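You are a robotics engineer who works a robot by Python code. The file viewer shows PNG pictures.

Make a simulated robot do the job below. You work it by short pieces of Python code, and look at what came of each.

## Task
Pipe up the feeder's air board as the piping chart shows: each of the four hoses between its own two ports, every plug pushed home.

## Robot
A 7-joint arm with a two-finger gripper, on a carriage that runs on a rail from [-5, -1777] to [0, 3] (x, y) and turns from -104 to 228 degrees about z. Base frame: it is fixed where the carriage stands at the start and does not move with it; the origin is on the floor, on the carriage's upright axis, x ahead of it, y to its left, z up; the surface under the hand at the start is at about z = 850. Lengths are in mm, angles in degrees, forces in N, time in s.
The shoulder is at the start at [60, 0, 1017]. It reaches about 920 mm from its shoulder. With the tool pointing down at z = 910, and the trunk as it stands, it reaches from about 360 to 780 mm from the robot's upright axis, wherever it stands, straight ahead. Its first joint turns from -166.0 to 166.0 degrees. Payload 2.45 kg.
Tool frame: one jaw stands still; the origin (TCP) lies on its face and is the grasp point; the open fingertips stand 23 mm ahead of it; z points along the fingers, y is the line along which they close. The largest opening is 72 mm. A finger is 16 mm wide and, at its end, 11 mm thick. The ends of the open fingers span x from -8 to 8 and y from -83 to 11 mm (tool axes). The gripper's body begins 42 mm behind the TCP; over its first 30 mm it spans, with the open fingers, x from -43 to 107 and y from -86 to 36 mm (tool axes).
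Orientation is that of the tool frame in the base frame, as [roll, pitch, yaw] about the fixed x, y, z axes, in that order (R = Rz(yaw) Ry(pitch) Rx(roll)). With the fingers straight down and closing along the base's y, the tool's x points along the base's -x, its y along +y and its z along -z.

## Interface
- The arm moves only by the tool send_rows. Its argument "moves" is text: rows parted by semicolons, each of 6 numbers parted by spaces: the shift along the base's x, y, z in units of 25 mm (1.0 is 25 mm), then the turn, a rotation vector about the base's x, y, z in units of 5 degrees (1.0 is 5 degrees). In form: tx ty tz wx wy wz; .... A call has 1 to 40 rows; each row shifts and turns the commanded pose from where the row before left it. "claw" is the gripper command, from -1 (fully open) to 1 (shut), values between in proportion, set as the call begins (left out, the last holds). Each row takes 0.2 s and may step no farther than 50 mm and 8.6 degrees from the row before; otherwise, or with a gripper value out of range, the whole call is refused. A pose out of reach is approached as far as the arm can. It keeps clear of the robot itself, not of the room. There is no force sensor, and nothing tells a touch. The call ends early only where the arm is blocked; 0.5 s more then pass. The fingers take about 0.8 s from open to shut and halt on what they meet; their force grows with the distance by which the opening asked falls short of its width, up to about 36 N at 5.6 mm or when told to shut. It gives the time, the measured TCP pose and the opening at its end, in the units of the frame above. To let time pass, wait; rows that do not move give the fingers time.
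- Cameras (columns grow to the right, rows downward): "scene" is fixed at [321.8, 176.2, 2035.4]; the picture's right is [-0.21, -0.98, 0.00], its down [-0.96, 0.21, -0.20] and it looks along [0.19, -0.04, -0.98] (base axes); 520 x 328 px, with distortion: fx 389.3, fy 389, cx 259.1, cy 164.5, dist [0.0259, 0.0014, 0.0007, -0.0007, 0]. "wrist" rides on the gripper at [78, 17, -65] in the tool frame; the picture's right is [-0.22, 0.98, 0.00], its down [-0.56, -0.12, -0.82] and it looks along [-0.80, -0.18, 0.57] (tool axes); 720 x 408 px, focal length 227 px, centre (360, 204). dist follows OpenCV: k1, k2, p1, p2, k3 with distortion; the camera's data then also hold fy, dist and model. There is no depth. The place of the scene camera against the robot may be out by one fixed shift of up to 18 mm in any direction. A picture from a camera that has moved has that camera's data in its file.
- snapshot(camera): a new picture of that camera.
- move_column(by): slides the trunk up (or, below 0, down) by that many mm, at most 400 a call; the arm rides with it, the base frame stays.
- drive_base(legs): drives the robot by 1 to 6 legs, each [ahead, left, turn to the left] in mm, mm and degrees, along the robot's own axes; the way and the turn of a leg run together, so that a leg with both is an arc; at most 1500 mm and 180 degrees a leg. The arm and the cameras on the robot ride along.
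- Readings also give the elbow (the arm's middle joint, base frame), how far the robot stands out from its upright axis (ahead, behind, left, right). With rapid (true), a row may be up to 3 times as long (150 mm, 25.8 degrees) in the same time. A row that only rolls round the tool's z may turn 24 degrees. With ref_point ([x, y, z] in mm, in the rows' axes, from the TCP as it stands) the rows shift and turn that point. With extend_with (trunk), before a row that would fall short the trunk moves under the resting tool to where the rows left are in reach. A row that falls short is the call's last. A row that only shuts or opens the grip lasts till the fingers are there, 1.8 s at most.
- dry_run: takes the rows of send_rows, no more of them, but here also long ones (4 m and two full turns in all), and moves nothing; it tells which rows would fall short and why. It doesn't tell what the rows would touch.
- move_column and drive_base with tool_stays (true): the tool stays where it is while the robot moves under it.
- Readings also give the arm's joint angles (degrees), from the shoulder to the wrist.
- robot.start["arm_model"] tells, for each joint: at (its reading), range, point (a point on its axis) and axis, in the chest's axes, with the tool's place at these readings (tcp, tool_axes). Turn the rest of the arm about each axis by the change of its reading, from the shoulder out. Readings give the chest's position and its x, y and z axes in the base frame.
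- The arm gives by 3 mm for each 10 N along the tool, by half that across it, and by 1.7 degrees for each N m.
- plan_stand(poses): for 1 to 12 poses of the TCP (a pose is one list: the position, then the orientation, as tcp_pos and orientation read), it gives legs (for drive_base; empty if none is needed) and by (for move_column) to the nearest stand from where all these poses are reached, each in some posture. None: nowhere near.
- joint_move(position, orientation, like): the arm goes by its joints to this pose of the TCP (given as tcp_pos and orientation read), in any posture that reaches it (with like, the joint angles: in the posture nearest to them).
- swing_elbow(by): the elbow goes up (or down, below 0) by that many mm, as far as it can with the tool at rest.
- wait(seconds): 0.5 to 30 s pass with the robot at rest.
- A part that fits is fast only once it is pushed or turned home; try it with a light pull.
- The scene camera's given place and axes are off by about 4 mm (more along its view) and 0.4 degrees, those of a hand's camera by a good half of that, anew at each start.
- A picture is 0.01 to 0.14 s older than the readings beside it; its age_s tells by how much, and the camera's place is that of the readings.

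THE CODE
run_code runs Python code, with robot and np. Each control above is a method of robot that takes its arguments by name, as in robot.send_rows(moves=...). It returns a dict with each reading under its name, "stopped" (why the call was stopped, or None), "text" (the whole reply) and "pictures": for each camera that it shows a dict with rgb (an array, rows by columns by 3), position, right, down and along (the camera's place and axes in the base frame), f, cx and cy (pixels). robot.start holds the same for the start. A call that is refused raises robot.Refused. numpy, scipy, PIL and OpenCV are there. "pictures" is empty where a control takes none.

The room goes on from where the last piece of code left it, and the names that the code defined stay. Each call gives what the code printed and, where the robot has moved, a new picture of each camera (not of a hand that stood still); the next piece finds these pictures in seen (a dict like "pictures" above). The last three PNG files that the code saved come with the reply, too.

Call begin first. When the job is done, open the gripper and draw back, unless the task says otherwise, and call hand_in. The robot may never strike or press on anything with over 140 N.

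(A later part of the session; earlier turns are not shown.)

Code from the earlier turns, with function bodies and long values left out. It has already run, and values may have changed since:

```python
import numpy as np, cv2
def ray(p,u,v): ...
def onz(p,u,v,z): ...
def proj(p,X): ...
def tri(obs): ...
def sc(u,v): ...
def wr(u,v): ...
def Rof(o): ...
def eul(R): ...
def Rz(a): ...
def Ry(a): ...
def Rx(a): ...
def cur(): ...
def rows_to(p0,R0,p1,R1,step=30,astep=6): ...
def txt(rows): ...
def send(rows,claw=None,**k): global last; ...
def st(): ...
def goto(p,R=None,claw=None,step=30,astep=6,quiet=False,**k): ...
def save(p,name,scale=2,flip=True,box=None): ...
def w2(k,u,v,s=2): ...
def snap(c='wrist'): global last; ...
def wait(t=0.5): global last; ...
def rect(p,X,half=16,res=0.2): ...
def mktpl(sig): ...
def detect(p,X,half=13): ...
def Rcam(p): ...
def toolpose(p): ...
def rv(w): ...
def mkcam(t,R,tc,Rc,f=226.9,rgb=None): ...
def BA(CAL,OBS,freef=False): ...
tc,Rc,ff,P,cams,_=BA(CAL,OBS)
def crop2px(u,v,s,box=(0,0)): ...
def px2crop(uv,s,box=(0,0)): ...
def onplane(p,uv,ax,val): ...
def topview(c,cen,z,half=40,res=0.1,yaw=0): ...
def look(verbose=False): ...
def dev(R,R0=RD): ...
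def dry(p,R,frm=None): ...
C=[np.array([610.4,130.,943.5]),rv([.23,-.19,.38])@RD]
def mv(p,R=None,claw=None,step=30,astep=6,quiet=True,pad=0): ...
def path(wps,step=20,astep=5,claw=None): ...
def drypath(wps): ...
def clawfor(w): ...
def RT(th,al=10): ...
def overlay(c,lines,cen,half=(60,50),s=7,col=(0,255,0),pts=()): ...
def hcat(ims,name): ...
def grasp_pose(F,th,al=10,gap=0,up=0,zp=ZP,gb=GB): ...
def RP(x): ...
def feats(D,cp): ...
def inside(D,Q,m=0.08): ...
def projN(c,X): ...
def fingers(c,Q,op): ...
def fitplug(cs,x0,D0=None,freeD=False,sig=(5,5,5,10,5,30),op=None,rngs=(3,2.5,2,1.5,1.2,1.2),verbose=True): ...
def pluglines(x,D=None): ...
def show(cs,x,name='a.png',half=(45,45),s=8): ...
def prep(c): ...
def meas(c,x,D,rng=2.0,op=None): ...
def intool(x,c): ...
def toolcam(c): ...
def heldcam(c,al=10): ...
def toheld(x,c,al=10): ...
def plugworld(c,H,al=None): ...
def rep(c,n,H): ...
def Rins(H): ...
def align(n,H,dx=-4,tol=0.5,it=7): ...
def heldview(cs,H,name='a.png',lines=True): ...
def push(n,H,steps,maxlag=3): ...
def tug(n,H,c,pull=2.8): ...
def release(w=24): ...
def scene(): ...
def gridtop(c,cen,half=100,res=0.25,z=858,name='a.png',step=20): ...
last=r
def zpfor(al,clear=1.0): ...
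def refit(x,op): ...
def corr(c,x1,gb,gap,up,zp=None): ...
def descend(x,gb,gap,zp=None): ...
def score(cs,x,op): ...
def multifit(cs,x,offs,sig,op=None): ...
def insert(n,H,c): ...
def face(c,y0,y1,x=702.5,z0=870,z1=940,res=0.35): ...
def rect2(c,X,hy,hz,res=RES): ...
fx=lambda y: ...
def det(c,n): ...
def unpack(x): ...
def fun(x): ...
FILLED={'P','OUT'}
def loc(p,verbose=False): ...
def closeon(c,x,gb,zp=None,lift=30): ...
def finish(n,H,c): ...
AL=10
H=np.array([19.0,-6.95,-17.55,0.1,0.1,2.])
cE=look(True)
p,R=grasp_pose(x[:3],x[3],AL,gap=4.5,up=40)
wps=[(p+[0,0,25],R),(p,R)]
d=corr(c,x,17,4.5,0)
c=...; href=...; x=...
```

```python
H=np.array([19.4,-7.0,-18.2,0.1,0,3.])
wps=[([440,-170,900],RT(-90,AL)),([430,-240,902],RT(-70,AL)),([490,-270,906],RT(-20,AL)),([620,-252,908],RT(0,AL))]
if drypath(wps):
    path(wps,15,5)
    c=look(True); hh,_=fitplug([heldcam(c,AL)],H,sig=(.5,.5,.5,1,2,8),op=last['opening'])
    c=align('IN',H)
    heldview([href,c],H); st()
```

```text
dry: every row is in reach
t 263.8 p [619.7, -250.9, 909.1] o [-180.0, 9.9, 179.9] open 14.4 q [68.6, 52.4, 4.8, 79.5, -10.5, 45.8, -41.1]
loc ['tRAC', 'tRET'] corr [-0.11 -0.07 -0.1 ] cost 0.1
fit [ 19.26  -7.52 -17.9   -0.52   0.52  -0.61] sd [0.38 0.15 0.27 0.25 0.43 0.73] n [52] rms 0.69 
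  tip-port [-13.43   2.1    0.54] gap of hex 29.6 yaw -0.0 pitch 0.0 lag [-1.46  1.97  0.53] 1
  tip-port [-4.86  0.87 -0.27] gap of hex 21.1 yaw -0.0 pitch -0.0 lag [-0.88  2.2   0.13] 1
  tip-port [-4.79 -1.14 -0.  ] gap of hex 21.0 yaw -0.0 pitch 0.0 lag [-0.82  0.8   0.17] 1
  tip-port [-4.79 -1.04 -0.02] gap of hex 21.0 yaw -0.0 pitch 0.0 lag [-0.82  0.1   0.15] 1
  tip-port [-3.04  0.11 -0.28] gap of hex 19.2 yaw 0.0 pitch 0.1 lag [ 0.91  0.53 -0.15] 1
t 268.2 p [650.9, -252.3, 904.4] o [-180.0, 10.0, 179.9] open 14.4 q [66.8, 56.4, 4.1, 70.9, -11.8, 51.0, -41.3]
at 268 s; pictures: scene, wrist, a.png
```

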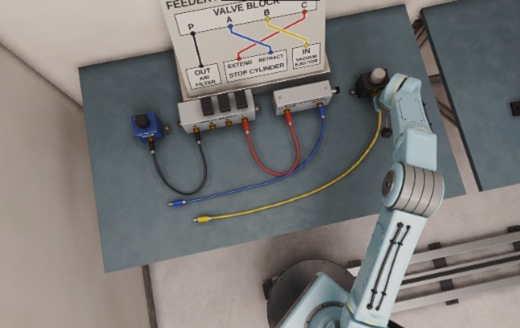

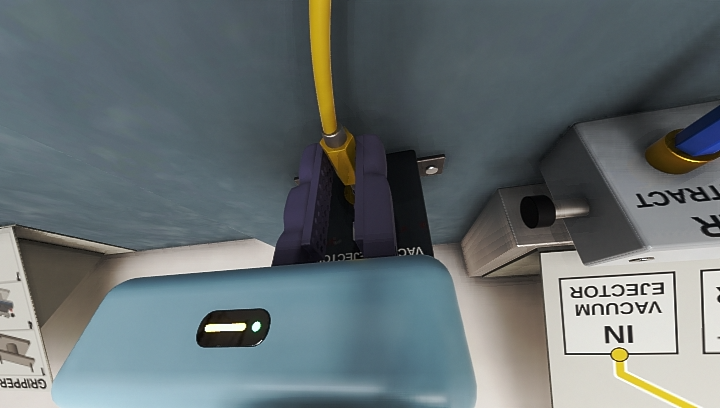

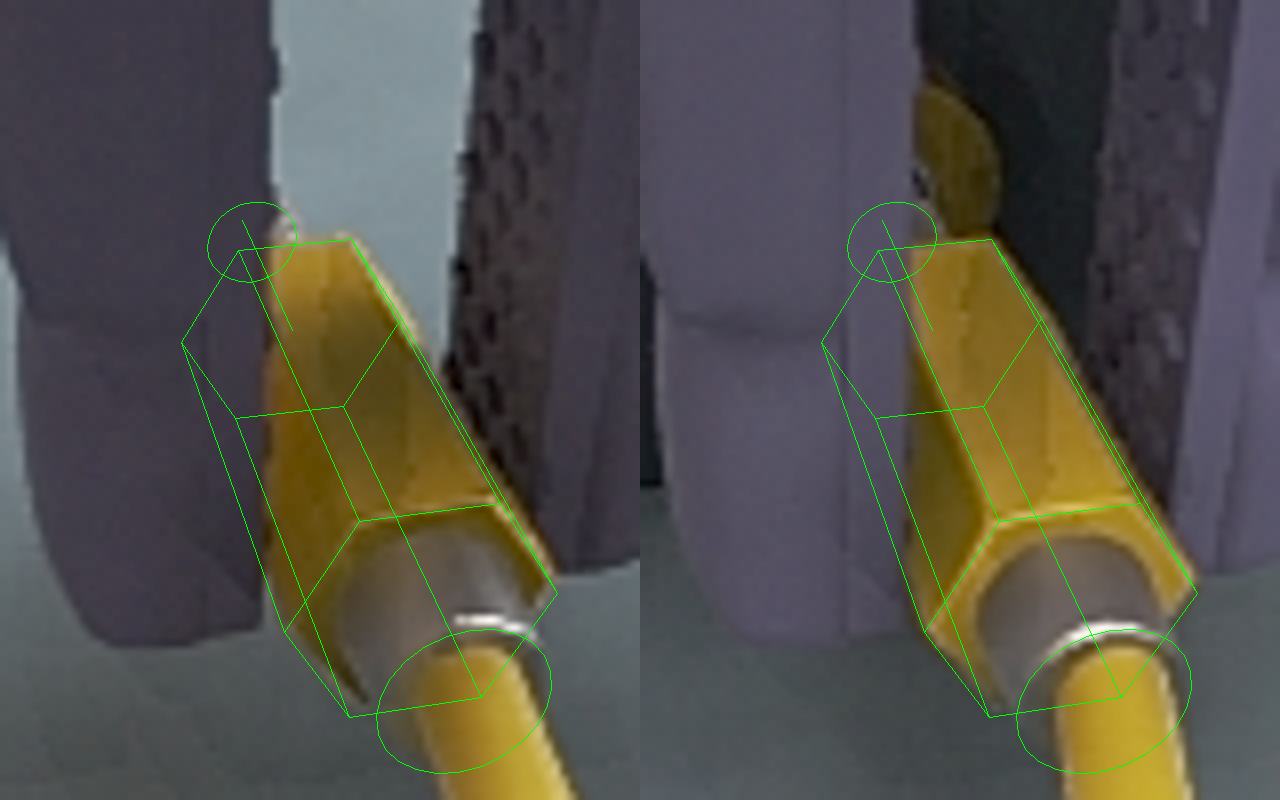

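```python
ok,cs=finish('IN',H,c)
```

```text
tip-port [-0.67 -0.06 -0.36] gap of hex 16.9 yaw 0.0 pitch 0.0 lag [ 0.3   0.34 -0.2 ] 1
  tip-port [ 2.31 -0.29 -1.5 ] gap of hex 13.9 yaw 0.0 pitch -0.0 lag [ 0.29  0.1  -1.31] 0
  tip-port [ 5.29  0.24 -0.15] gap of hex 10.9 yaw 0.0 pitch -0.0 lag [0.28 0.62 0.06] 0
  tip-port [ 6.93  0.25 -0.77] gap of hex 9.3 yaw 0.1 pitch -0.2 lag [-1.06  0.53 -0.48] 0
  tip-port [ 8.94  0.39 -0.89] gap of hex 7.3 yaw 0.1 pitch -0.2 lag [-2.03  0.75 -0.59] 0
  tip-port [10.46  0.1  -0.29] gap of hex 5.7 yaw -0.0 pitch -0.3 lag [-3.46  0.45  0.12] 0
  tip-port [11.99  0.77 -0.82] gap of hex 4.2 yaw 0.1 pitch -0.5 lag [-3.87  1.09 -0.31] 0
  tip-port [12.12  0.6  -0.52] gap of hex 4.1 yaw -0.1 pitch -0.7 lag [-5.67  1.    0.1 ] 0
  tip-port [15.53  0.29 -0.7 ] gap of hex 0.7 yaw -0.1 pitch -0.5 lag [-4.31  0.71 -0.17] 0
  tip-port [16.55 -0.13 -1.29] gap of hex -0.3 yaw -0.2 pitch -0.6 lag [-5.26  0.37 -0.73] 0
  tip-port [16.61  0.14 -0.69] gap of hex -0.4 yaw -0.2 pitch -0.7 lag [-7.16  0.59 -0.03] 0
home
t 274.6 p [670.6, -252.2, 905.0] o [179.6, 9.3, 179.6] open 14.4 q [65.3, 59.7, 3.4, 63.4, -13.4, 56.9, -42.0]
  tip-port [16.64  0.15 -0.66] gap of hex -0.4 yaw -0.0 pitch -0.1 lag [-0.2   0.57 -0.42] 0
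pull:
  tip-port [16.43 -0.14 -0.73] gap of hex -0.2 yaw 0.1 pitch 0.1 lag [ 2.31  0.18 -0.61] 0
  tip-port [16.18  0.01 -0.91] gap of hex 0.0 yaw 0.0 pitch -0.1 lag [-1.45  0.37 -0.65] 0
holds True
t 280.2 p [630.2, -247.7, 955.0] o [179.8, 10.0, 179.3] open 24.3 q [67.2, 49.7, 3.8, 75.5, -11.9, 53.6, -42.2]
at 280 s; pictures: scene, wrist, a.png
```

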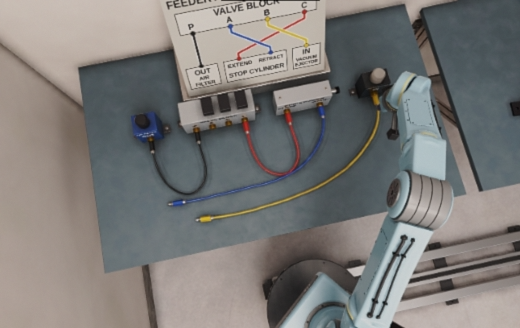

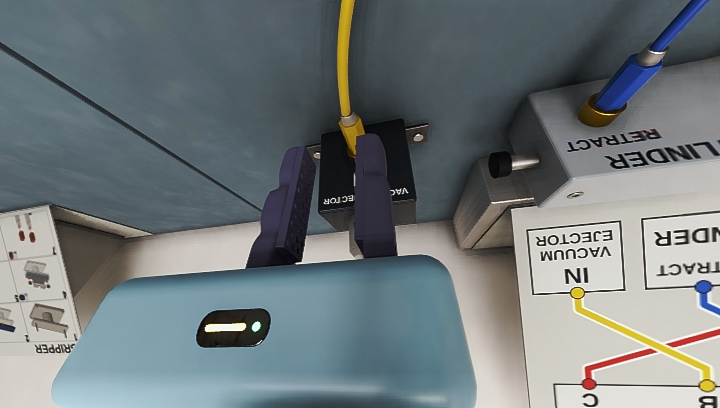

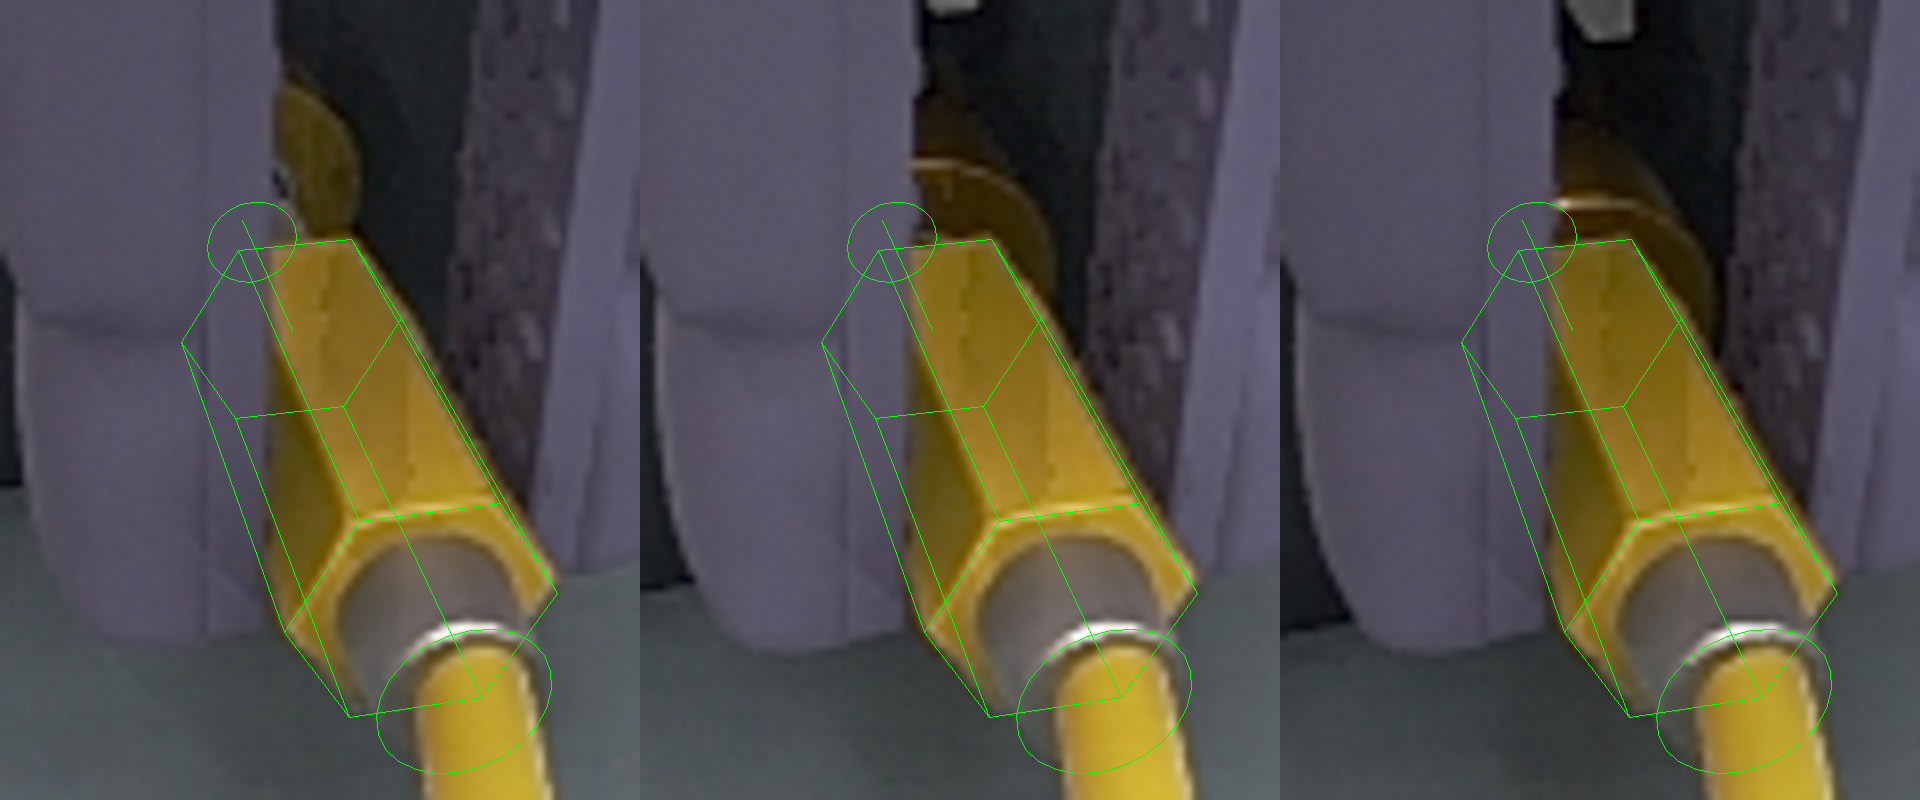

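```python
wps=[([540,-100,990],RT(0,3)),([480,200,985],RT(20,0)),([440,300,965],RT(20,0))]
if drypath(wps): path(wps,30,7,claw=clawfor(27))
cE=look(True); gridtop(cE,(470,350),100,0.25)
```

```text
dry: every row is in reach
t 284.8 p [437.5, 300.8, 965.3] o [-180.0, 0.1, -160.0] open 27.1 q [8.4, 31.8, 6.3, 111.4, -16.7, 43.1, 8.0]
loc ['A', 'tC', 'tEXT', 'tEND', 'tSTO', 'tCYL'] corr [ 0.32 -0.16 -0.01] cost 1.2
at 285 s; pictures: scene, wrist, a.png
```

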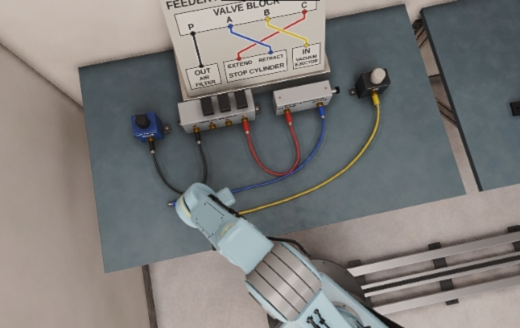

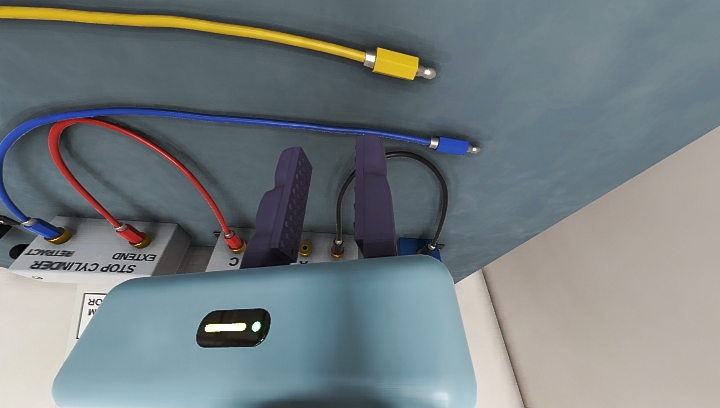

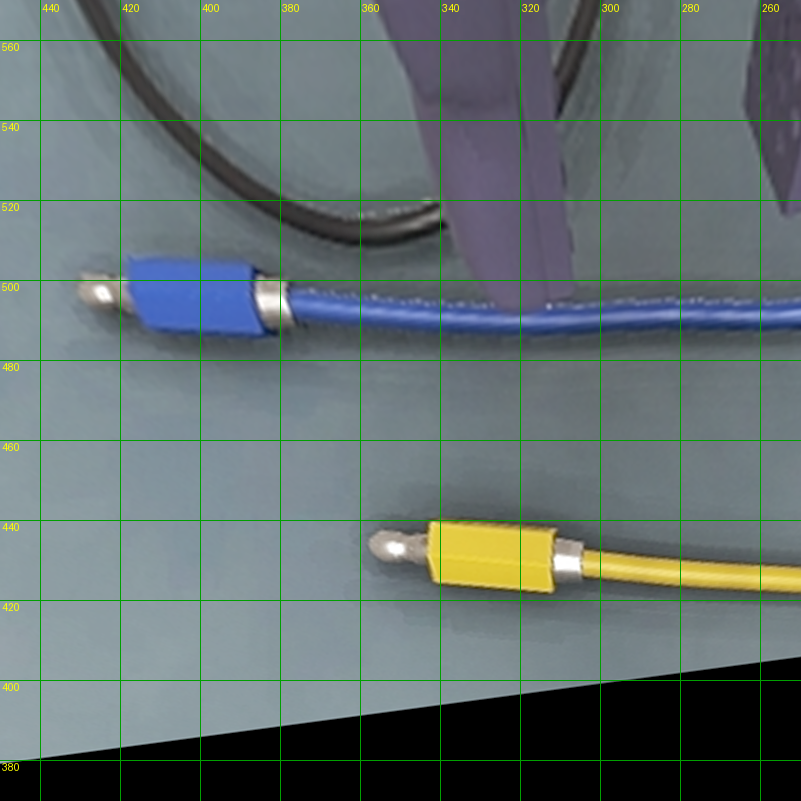

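```python
x=multifit([cE],[432,341.5,858.1,86,0,0],[(0,0,0),(-2,0,0),(2,0,0)],(3,3,.25,4,.5,5))
p,R=grasp_pose(x[:3],x[3],AL,gap=4.5,up=40)
wps=[(p+[0,0,25],R),(p,R)]
if drypath(wps): path(wps,20,7)
c=look(True)
x,_=fitplug([c,cE],x,sig=(3,3,2,4,3,5))
show([c,cE],x,'b.png')
x,_=fitplug([c],np.r_[x[:2],858.1,x[3],0,x[5]],sig=(2,2,.2,2,.4,3),op=27)
c,x=descend(x,17,4.5); st()
```

```text
64.0 [432.45 340.97 858.15  85.15   0.11   2.99]
  64.0 [432.45 340.96 858.16  85.15   0.1    2.98]
  63.7 [432.48 341.   858.15  85.36   0.08   3.94]
dry: every row is in reach
t 287.7 p [416.0, 321.6, 914.6] o [-179.9, 9.9, -95.1] open 27.1 q [21.9, 37.9, 25.1, 118.1, -27.7, 24.8, -36.4]
loc ['tOUT'] corr [-0.55  0.87  0.06] cost 2.7
fit [432.34 340.95 858.19  85.35   0.72   2.35] sd [0.07 0.1  0.15 0.13 0.2  0.65] n [87, 88] rms 0.64 
fit [432.17 340.76 858.21  85.34   0.36   1.21] sd [0.1  0.2  0.18 0.17 0.24 0.77] n [87] rms 0.57 
fit [432.97 340.45 858.31  85.49   0.37   0.15] sd [0.11 0.27 0.2  0.15 0.22 0.65] n [85] rms 0.51 
in tool: front [-13.4  -14.24  33.91] axis [-0.986, 0.001, 0.165] tilt -9.5 yaw 0.1 at x=0: [  0.   -14.26  31.67]
move [  1.76  -1.32 -11.64]
fit [432.31 339.58 858.4   85.32   0.31   0.34] sd [0.14 0.3  0.2  0.19 0.22 0.58] n [75] rms 0.57 
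in tool: front [-16.11 -12.23  23.4 ] axis [-0.986, -0.002, 0.166] tilt -9.6 yaw -0.1 at x=0: [  0.   -12.19  20.68]
left [-0.26 -0.25 -2.3 ]
t 290.2 p [418.4, 319.6, 877.5] o [-179.8, 9.8, -94.6] open 27.1 q [19.8, 42.0, 21.7, 118.0, -28.7, 19.7, -34.4]
at 290 s; pictures: scene, wrist, b.png, a.png
```

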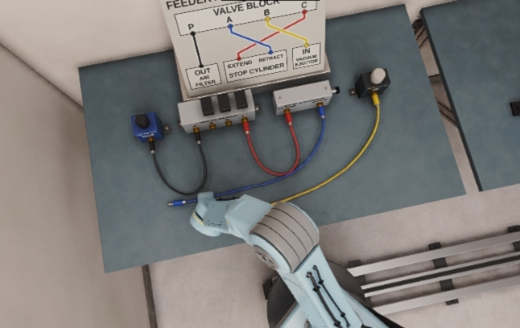

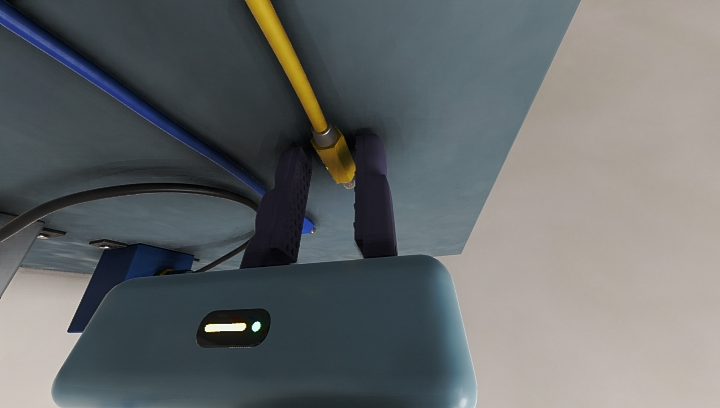

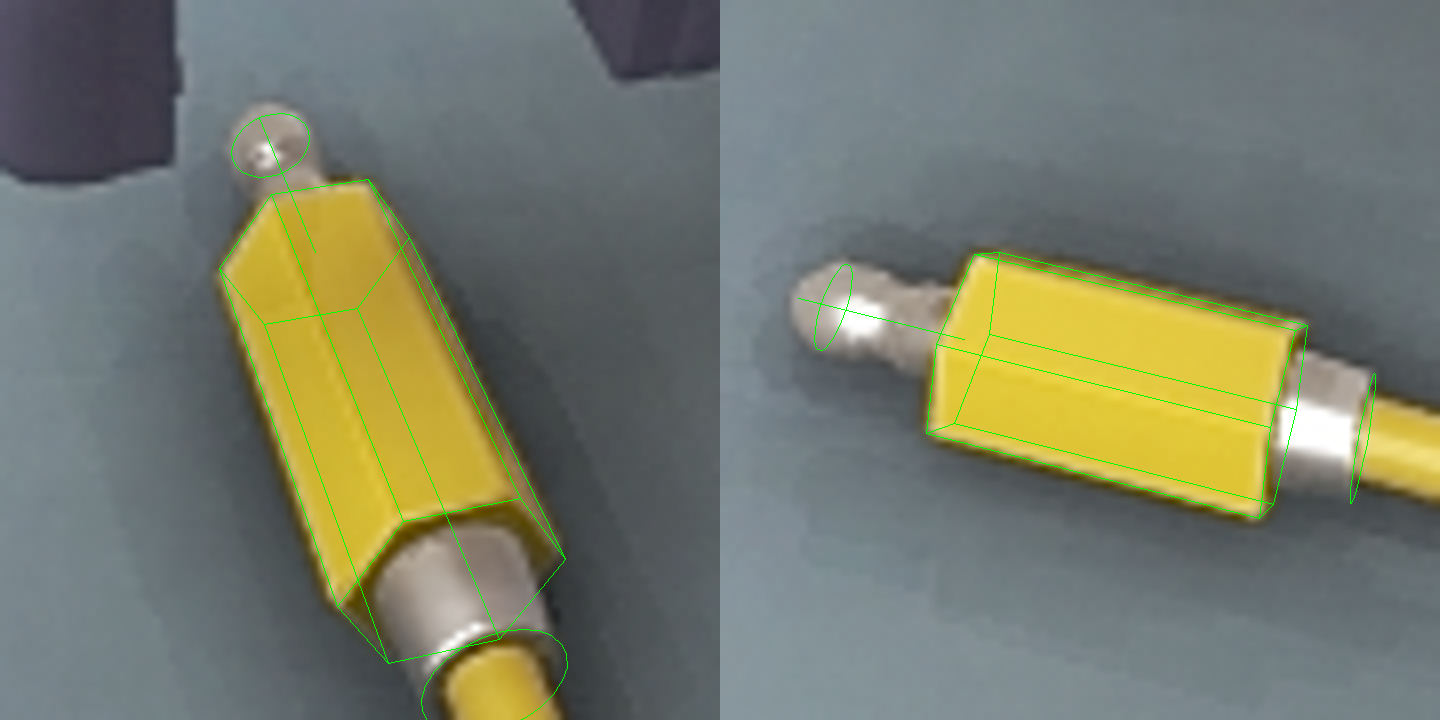

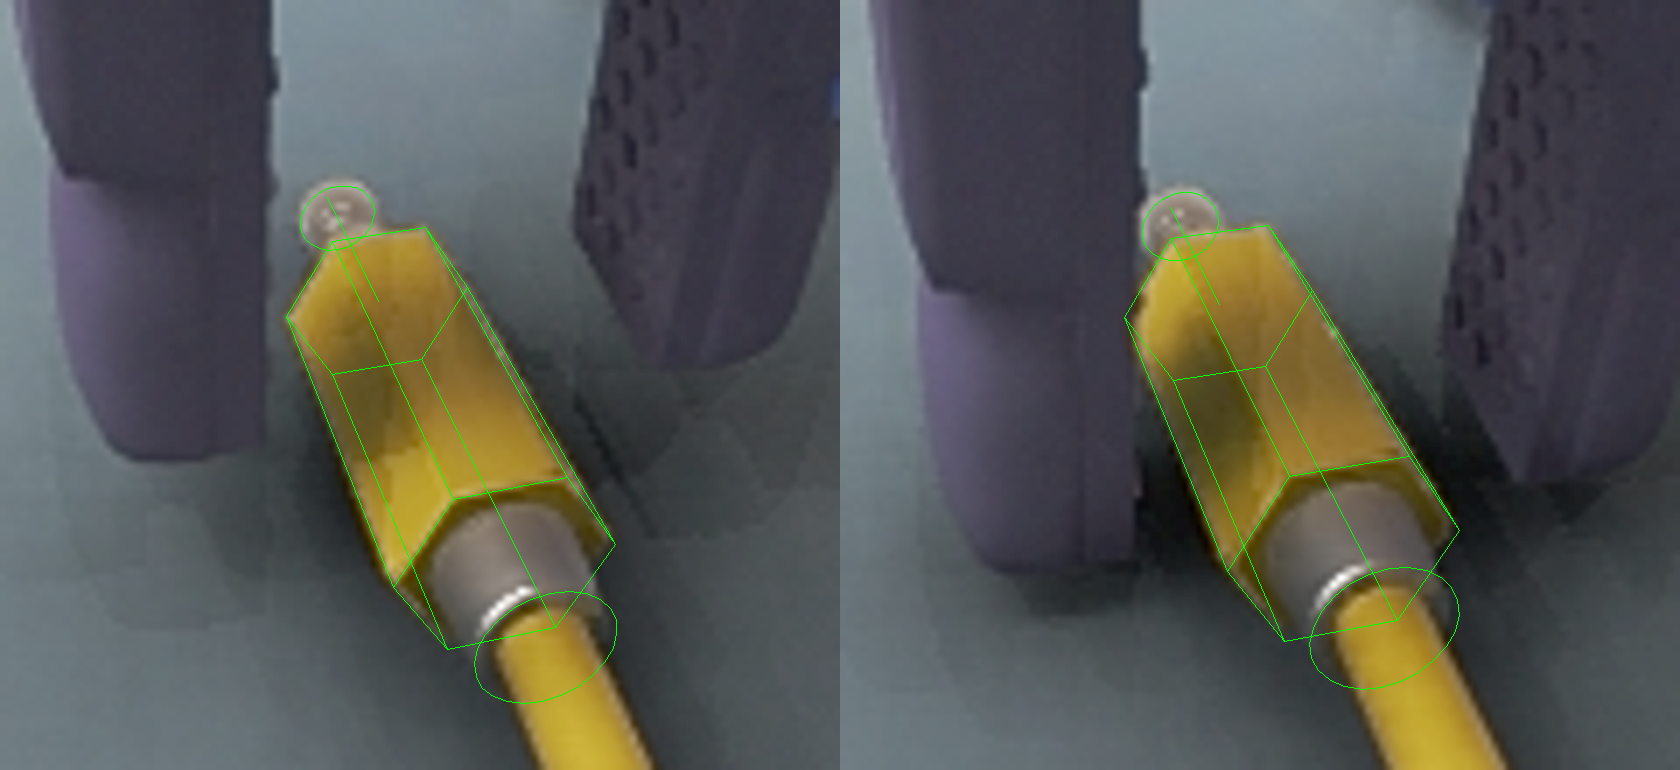

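```python
mv(C[0]+[0,0,-1.2],pad=2); x[2]=858.2; c,x=refit(x,27); x[2]=858.2
h0,hh,href=closeon(c,x,17,lift=35)
```

```text
fit [432.49 340.03 858.39  85.27   0.39  -0.12] sd [0.14 0.31 0.2  0.19 0.23 0.56] n [76] rms 0.56 
in tool: front [-16.39 -12.4   22.5 ] axis [-0.987, -0.002, 0.163] tilt -9.4 yaw -0.1 at x=0: [  0.   -12.35  19.78]
shift [ 3.66 -0.47 -1.61]
  46.4 [433.15 339.39 858.17  85.66   0.26   0.3 ]
  41.3 [432.96 338.01 858.35  85.69   0.52   0.65]
  32.2 [433.24 343.13 858.41  85.66  -0.14   0.44]
in tool: front [-16.43  -9.13  19.79] axis [-0.986, 0.004, 0.166] tilt -9.6 yaw 0.2 at x=0: [ 0.   -9.19 17.03]
before closing [ 19.62  -9.13 -16.64   0.22   0.45   0.47]
t 293.8 p [422.2, 320.6, 874.1] o [-179.8, 9.8, -94.6] open 14.6 q [19.9, 42.6, 21.6, 117.6, -28.8, 19.6, -34.5]
t 295.2 p [421.1, 320.7, 910.7] o [-179.8, 9.9, -94.6] open 14.6 q [22.5, 38.6, 25.1, 117.5, -28.0, 25.0, -37.4]
  30.7 [ 19.44  -6.67 -17.05   0.61  -0.26   4.22]
  29.9 [ 19.47  -6.77 -17.08   0.48  -0.18   2.52]
  28.8 [ 17.99  -6.75 -16.57   0.29   0.39   0.83]
at 295 s; pictures: scene, wrist, a.png
```

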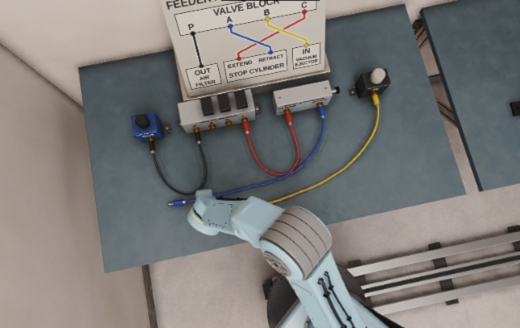

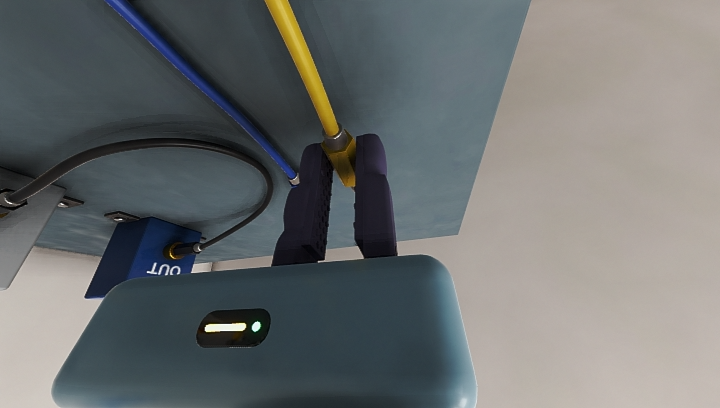

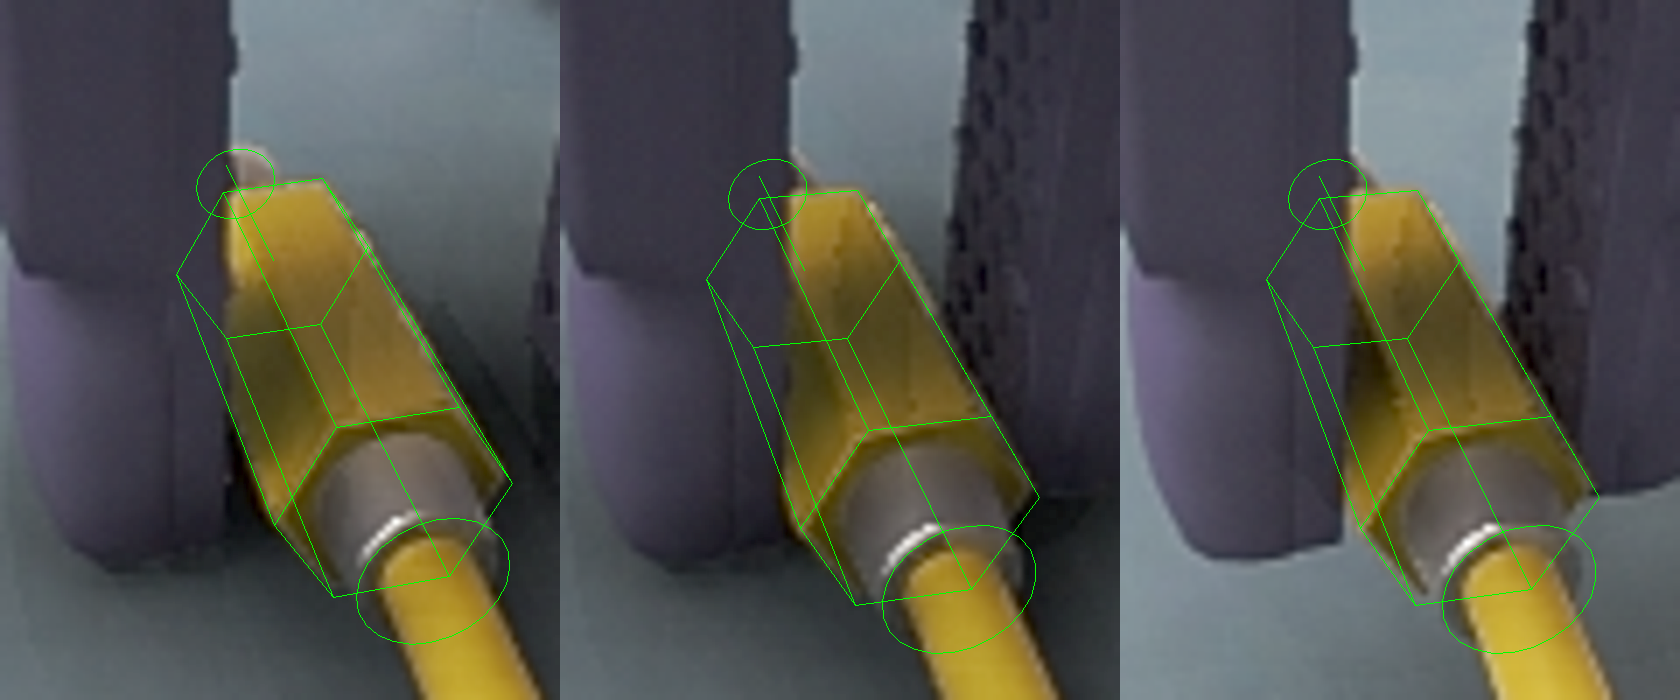

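```python
H=np.array([19.3,-6.95,-17.0,0.2,0,2.])
wps=[([455,260,925],RT(55,AL)),([530,215,925],RT(12,AL)),([620,208,908],RT(0,AL))]
if drypath(wps):
    path(wps,15,5)
    c=look(True); hh,_=fitplug([heldcam(c,AL)],H,sig=(.5,.5,.5,1,2,8),op=last['opening'])
    c=align('B',H)
    heldview([href,c],H); st()
```

```text
dry: every row is in reach
t 300.3 p [619.0, 208.4, 905.6] o [180.0, 9.9, -179.8] open 14.6 q [17.5, 47.6, -4.2, 91.2, -9.2, 37.0, 7.8]
loc ['A', 'tP', 'tA', 'tVAL', 'tEXT', 'tEND', 'tRAC', 'tRET'] corr [ 0.36 -0.03  0.1 ] cost 1.0
fit [ 19.29  -7.21 -16.8   -0.27   0.46   2.3 ] sd [0.38 0.15 0.26 0.25 0.42 0.97] n [50] rms 0.69 
  tip-port [-13.55  -0.25  -1.82] gap of hex 29.8 yaw -0.1 pitch -0.2 lag [-1.5  -0.3  -1.69] 9
  tip-port [-5.72  0.34  0.67] gap of hex 21.9 yaw -0.1 pitch -0.1 lag [-1.68  0.1  -0.52] 9
  tip-port [-5.78  0.37  0.67] gap of hex 22.0 yaw -0.1 pitch -0.1 lag [-1.75  0.36 -0.05] 9
  tip-port [-5.99 -0.61  0.58] gap of hex 22.2 yaw -0.1 pitch -0.1 lag [-1.98 -0.36  0.3 ] 9
  tip-port [-5.73  0.34 -0.39] gap of hex 21.9 yaw -0.1 pitch -0.1 lag [-1.71  0.17 -0.25] 9
t 303.9 p [650.3, 207.3, 902.5] o [-180.0, 9.9, 179.7] open 14.6 q [18.5, 51.0, -4.2, 83.8, -10.1, 41.6, 5.9]
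at 304 s; pictures: scene, wrist, a.png
```

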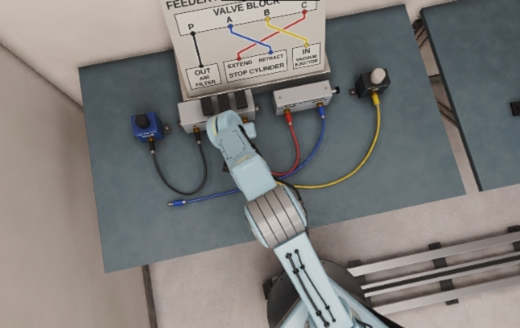

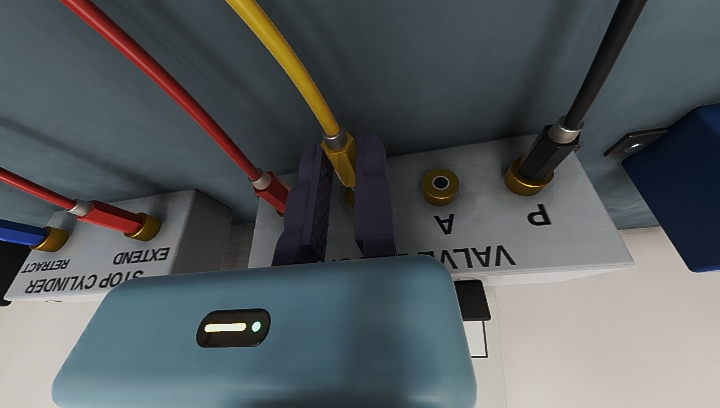

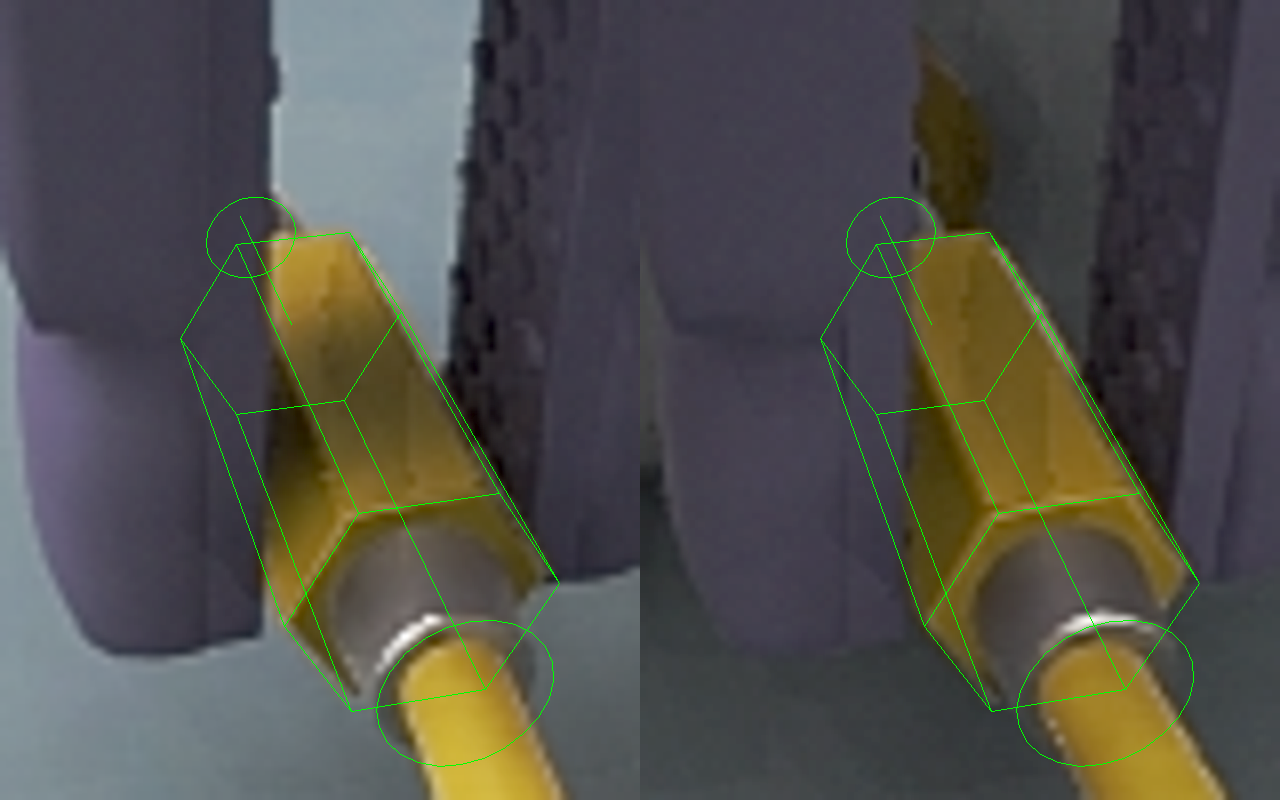

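```python
ok,cs=finish('B',H,c)
```

```text
tip-port [-3.03  0.01 -0.22] gap of hex 19.2 yaw -0.1 pitch -0.1 lag [-1.99 -0.16 -0.06] 9
  tip-port [-0.05 -0.73 -0.57] gap of hex 16.3 yaw -0.1 pitch -0.2 lag [-2.02 -0.92 -0.4 ] 10
  tip-port [2.67 0.28 0.15] gap of hex 13.5 yaw -0.0 pitch -0.1 lag [-2.34  0.04  0.27] 10
  tip-port [4.4  0.32 0.14] gap of hex 11.8 yaw -0.2 pitch -0.2 lag [-3.54  0.21  0.32] 10
  tip-port [8.12 0.31 0.19] gap of hex 8.1 yaw -0.2 pitch -0.1 lag [-2.84  0.19  0.34] 9
  tip-port [9.45 0.32 0.2 ] gap of hex 6.8 yaw -0.3 pitch -0.5 lag [-4.39  0.28  0.58] 9
  tip-port [9.88 0.32 0.2 ] gap of hex 6.3 yaw -0.4 pitch -0.6 lag [-5.92  0.31  0.64] 9
  tip-port [10.89  0.31  0.18] gap of hex 5.3 yaw -0.4 pitch -0.7 lag [-6.87  0.33  0.67] 9
  tip-port [14.04  0.27  0.21] gap of hex 2.2 yaw -0.3 pitch -0.7 lag [-5.74  0.21  0.72] 9
  tip-port [14.99  0.26  0.18] gap of hex 1.2 yaw -0.3 pitch -0.7 lag [-6.8   0.25  0.66] 9
  tip-port [14.97  0.21  0.08] gap of hex 1.2 yaw -0.4 pitch -0.9 lag [-8.74  0.24  0.68] 9
  tip-port [15.22  0.2  -0.29] gap of hex 1.0 yaw -0.5 pitch -1.3 lag [-10.34   0.3    0.58] 9
home
t 310.0 p [670.2, 208.2, 904.7] o [-179.9, 8.8, 179.2] open 14.6 q [19.4, 54.2, -4.2, 76.4, -11.3, 48.0, 3.5]
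  tip-port [15.1   0.2  -0.15] gap of hex 1.1 yaw 0.0 pitch -0.0 lag [-0.58 -0.08 -0.05] 9
pull:
  tip-port [14.93  0.19 -0.09] gap of hex 1.3 yaw 0.2 pitch 0.3 lag [ 1.94 -0.18 -0.18] 9
  tip-port [14.93  0.17 -0.11] gap of hex 1.3 yaw 0.1 pitch -0.0 lag [-1.57 -0.14 -0.03] 8
holds False
at 312 s; pictures: scene, wrist, a.png
```

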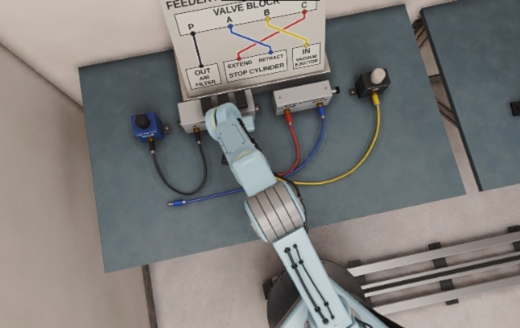

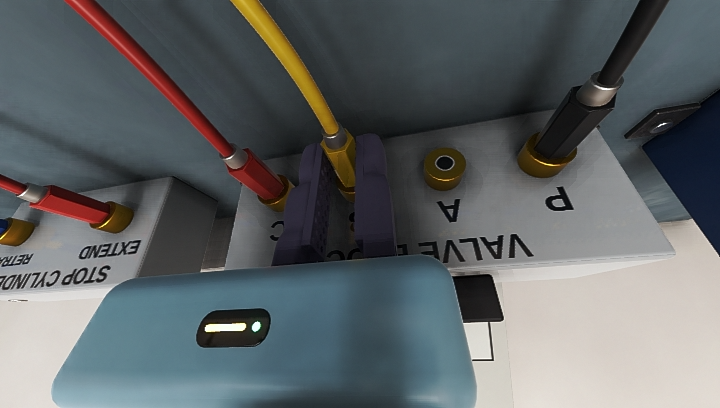

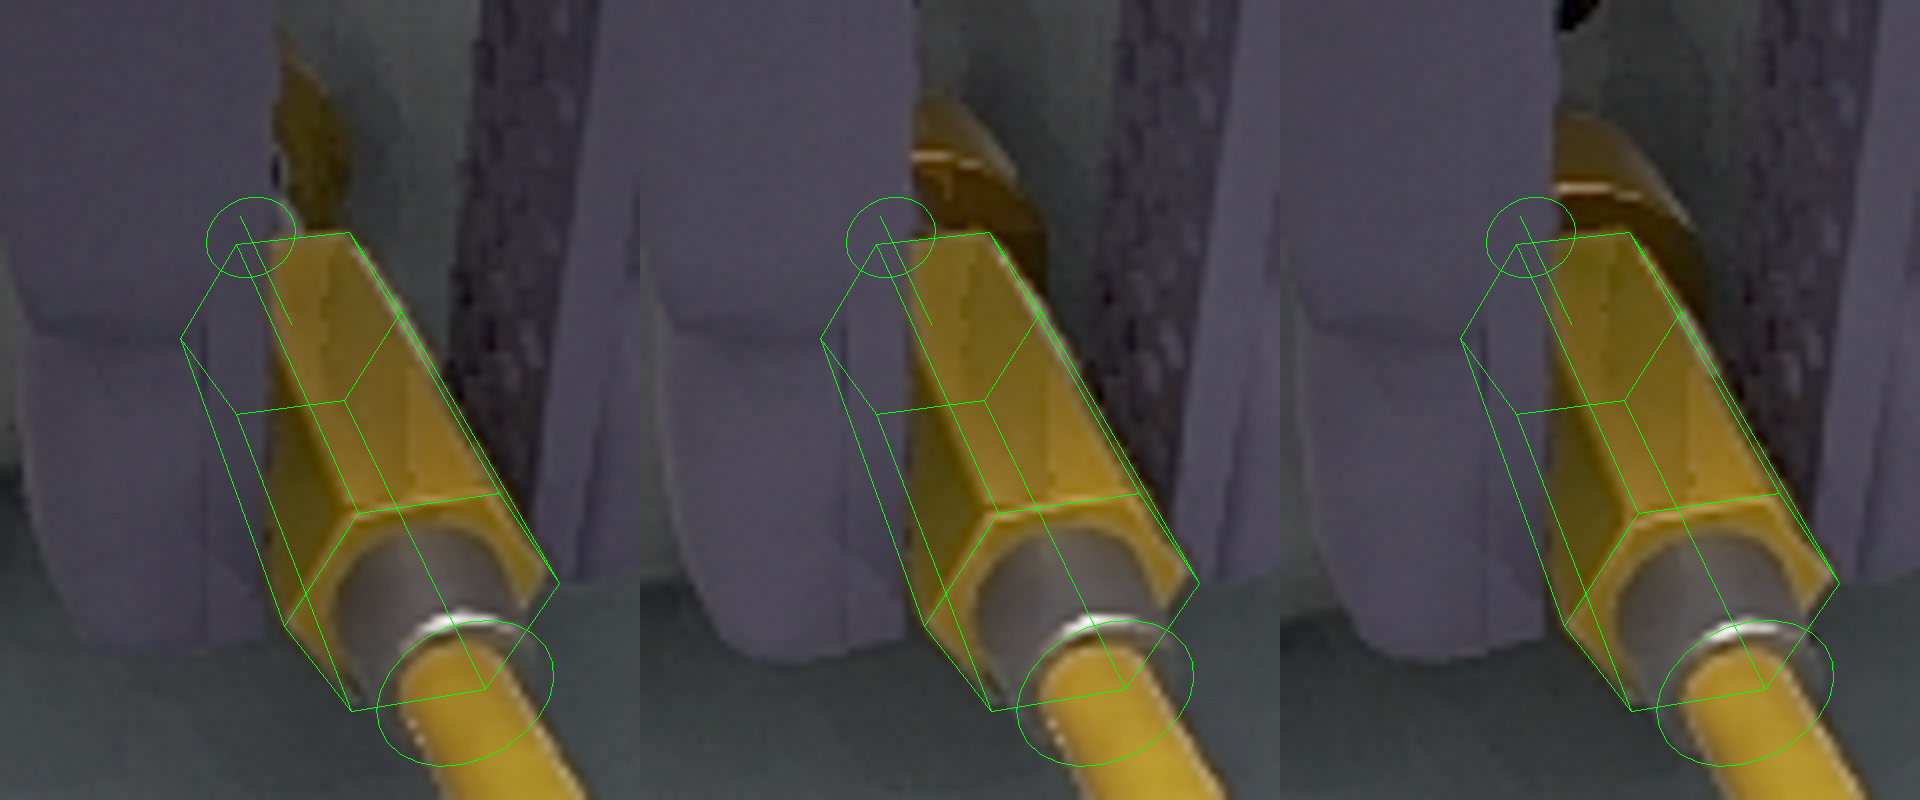

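```python
FILLED.add('B'); release(); st()
R=RT(-85,0)
def sideview(n,dy=-31):
    mv([660+(P[n][0]-691.4),P[n][1]+dy,938],R,step=20,pad=1); c=look()
    return c,overlay(c,[],P[n]-[14,0,0],(60,40),7)
path([([620,190,960],RT(-40,0)),([660,170,945],R)],20,7,claw=clawfor(40))
SV={}
SV['B']=sideview('B'); SV['C']=sideview('C')
hcat([SV['B'][1],SV['C'][1]],'a.png')
```

```text
t 316.0 p [630.1, 210.1, 955.0] o [179.9, 9.9, 179.3] open 24.4 q [17.2, 44.4, -5.0, 87.6, -10.8, 44.8, 5.7]
t 319.1 p [658.4, 170.1, 945.9] o [-179.9, 0.0, 95.0] open 40.4 q [12.6, 53.3, -24.2, 74.4, 4.6, 67.2, 63.8]
at 321 s; pictures: scene, wrist, a.png
```

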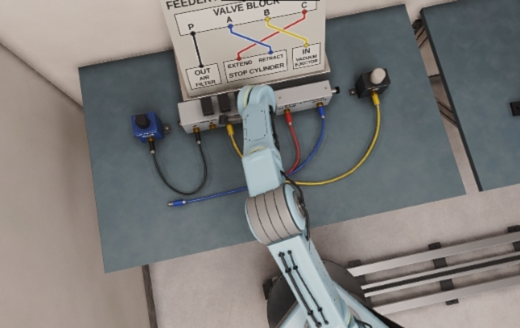

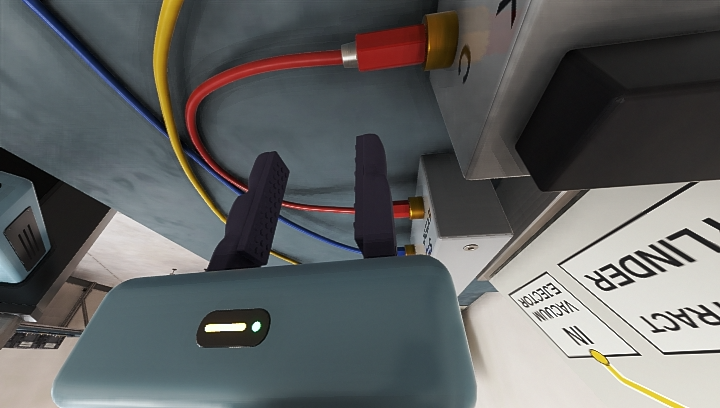

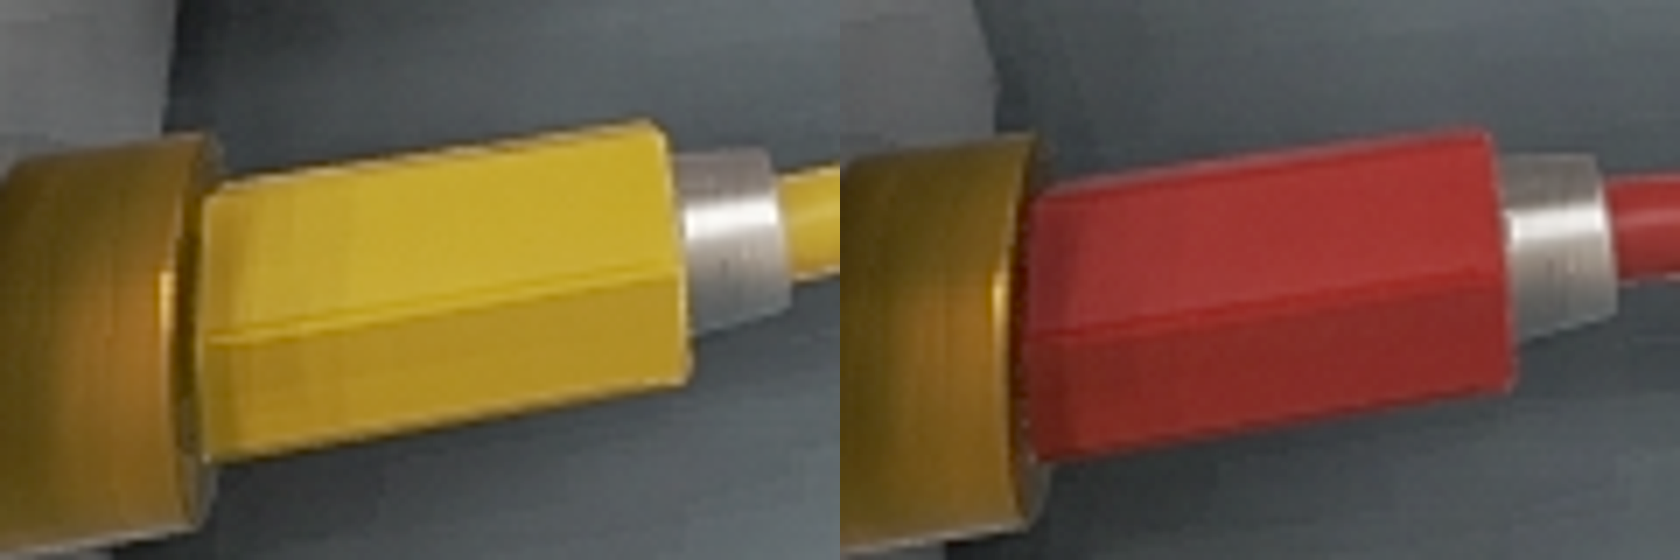

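```python
wps=[([590,200,975],RT(-20,0)),([520,340,975],RT(40,5))]
if drypath(wps): path(wps,25,8,claw=clawfor(24.5))
cF=look(True)
x=multifit([cE],[497,416.5,858.1,87,0,0],[(0,0,0),(-2,0,0),(2,0,0)],(3,3,.25,4,.5,5))
p,R=grasp_pose(x[:3],x[3],AL,gap=5,up=45,gb=10)
wps=[(p+[0,0,20],R),(p,R)]
if drypath(wps): path(wps,20,7)
c=look(True)
x=multifit([c,cF],x,[(0,0,0),(-3,0,0),(3,0,0),(0,3,0),(0,-3,0)],(3,3,1,4,3,5))
show([c,cF],x,'b.png',half=(70,50),s=6)
```

```text
dry: every row is in reach
t 324.7 p [518.0, 340.7, 973.9] o [-179.8, 4.9, -140.0] open 24.2 q [10.1, 38.9, 7.5, 94.7, -19.3, 48.9, -14.8]
loc ['A', 'tP', 'tA', 'tB', 'tC', 'tVAL', 'tOCK'] corr [0.33 0.08 0.33] cost 3.5
  61.5 [495.99 413.   858.11  87.06   0.25  -2.49]
  61.4 [495.98 412.98 858.12  87.05   0.24  -2.49]
  39.7 [496.35 417.88 858.12  86.6   -0.07  -3.94]
dry: every row is in reach
t 326.7 p [479.3, 400.4, 920.5] o [179.9, 9.9, -93.0] open 24.2 q [15.3, 45.9, 22.9, 96.5, -25.6, 39.7, -47.1]
loc ['tOUT'] corr [-0.17  0.42  0.16] cost 0.5
  112.0 [496.42 413.57 857.28  86.92   0.56   2.2 ]
  111.9 [496.42 413.58 857.25  86.93   0.57   2.19]
  111.0 [496.46 413.67 857.15  86.95   0.64   2.14]
  86.8 [496.25 411.77 855.89  85.71  -5.01   6.87]
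at 327 s; pictures: scene, wrist, b.png
```

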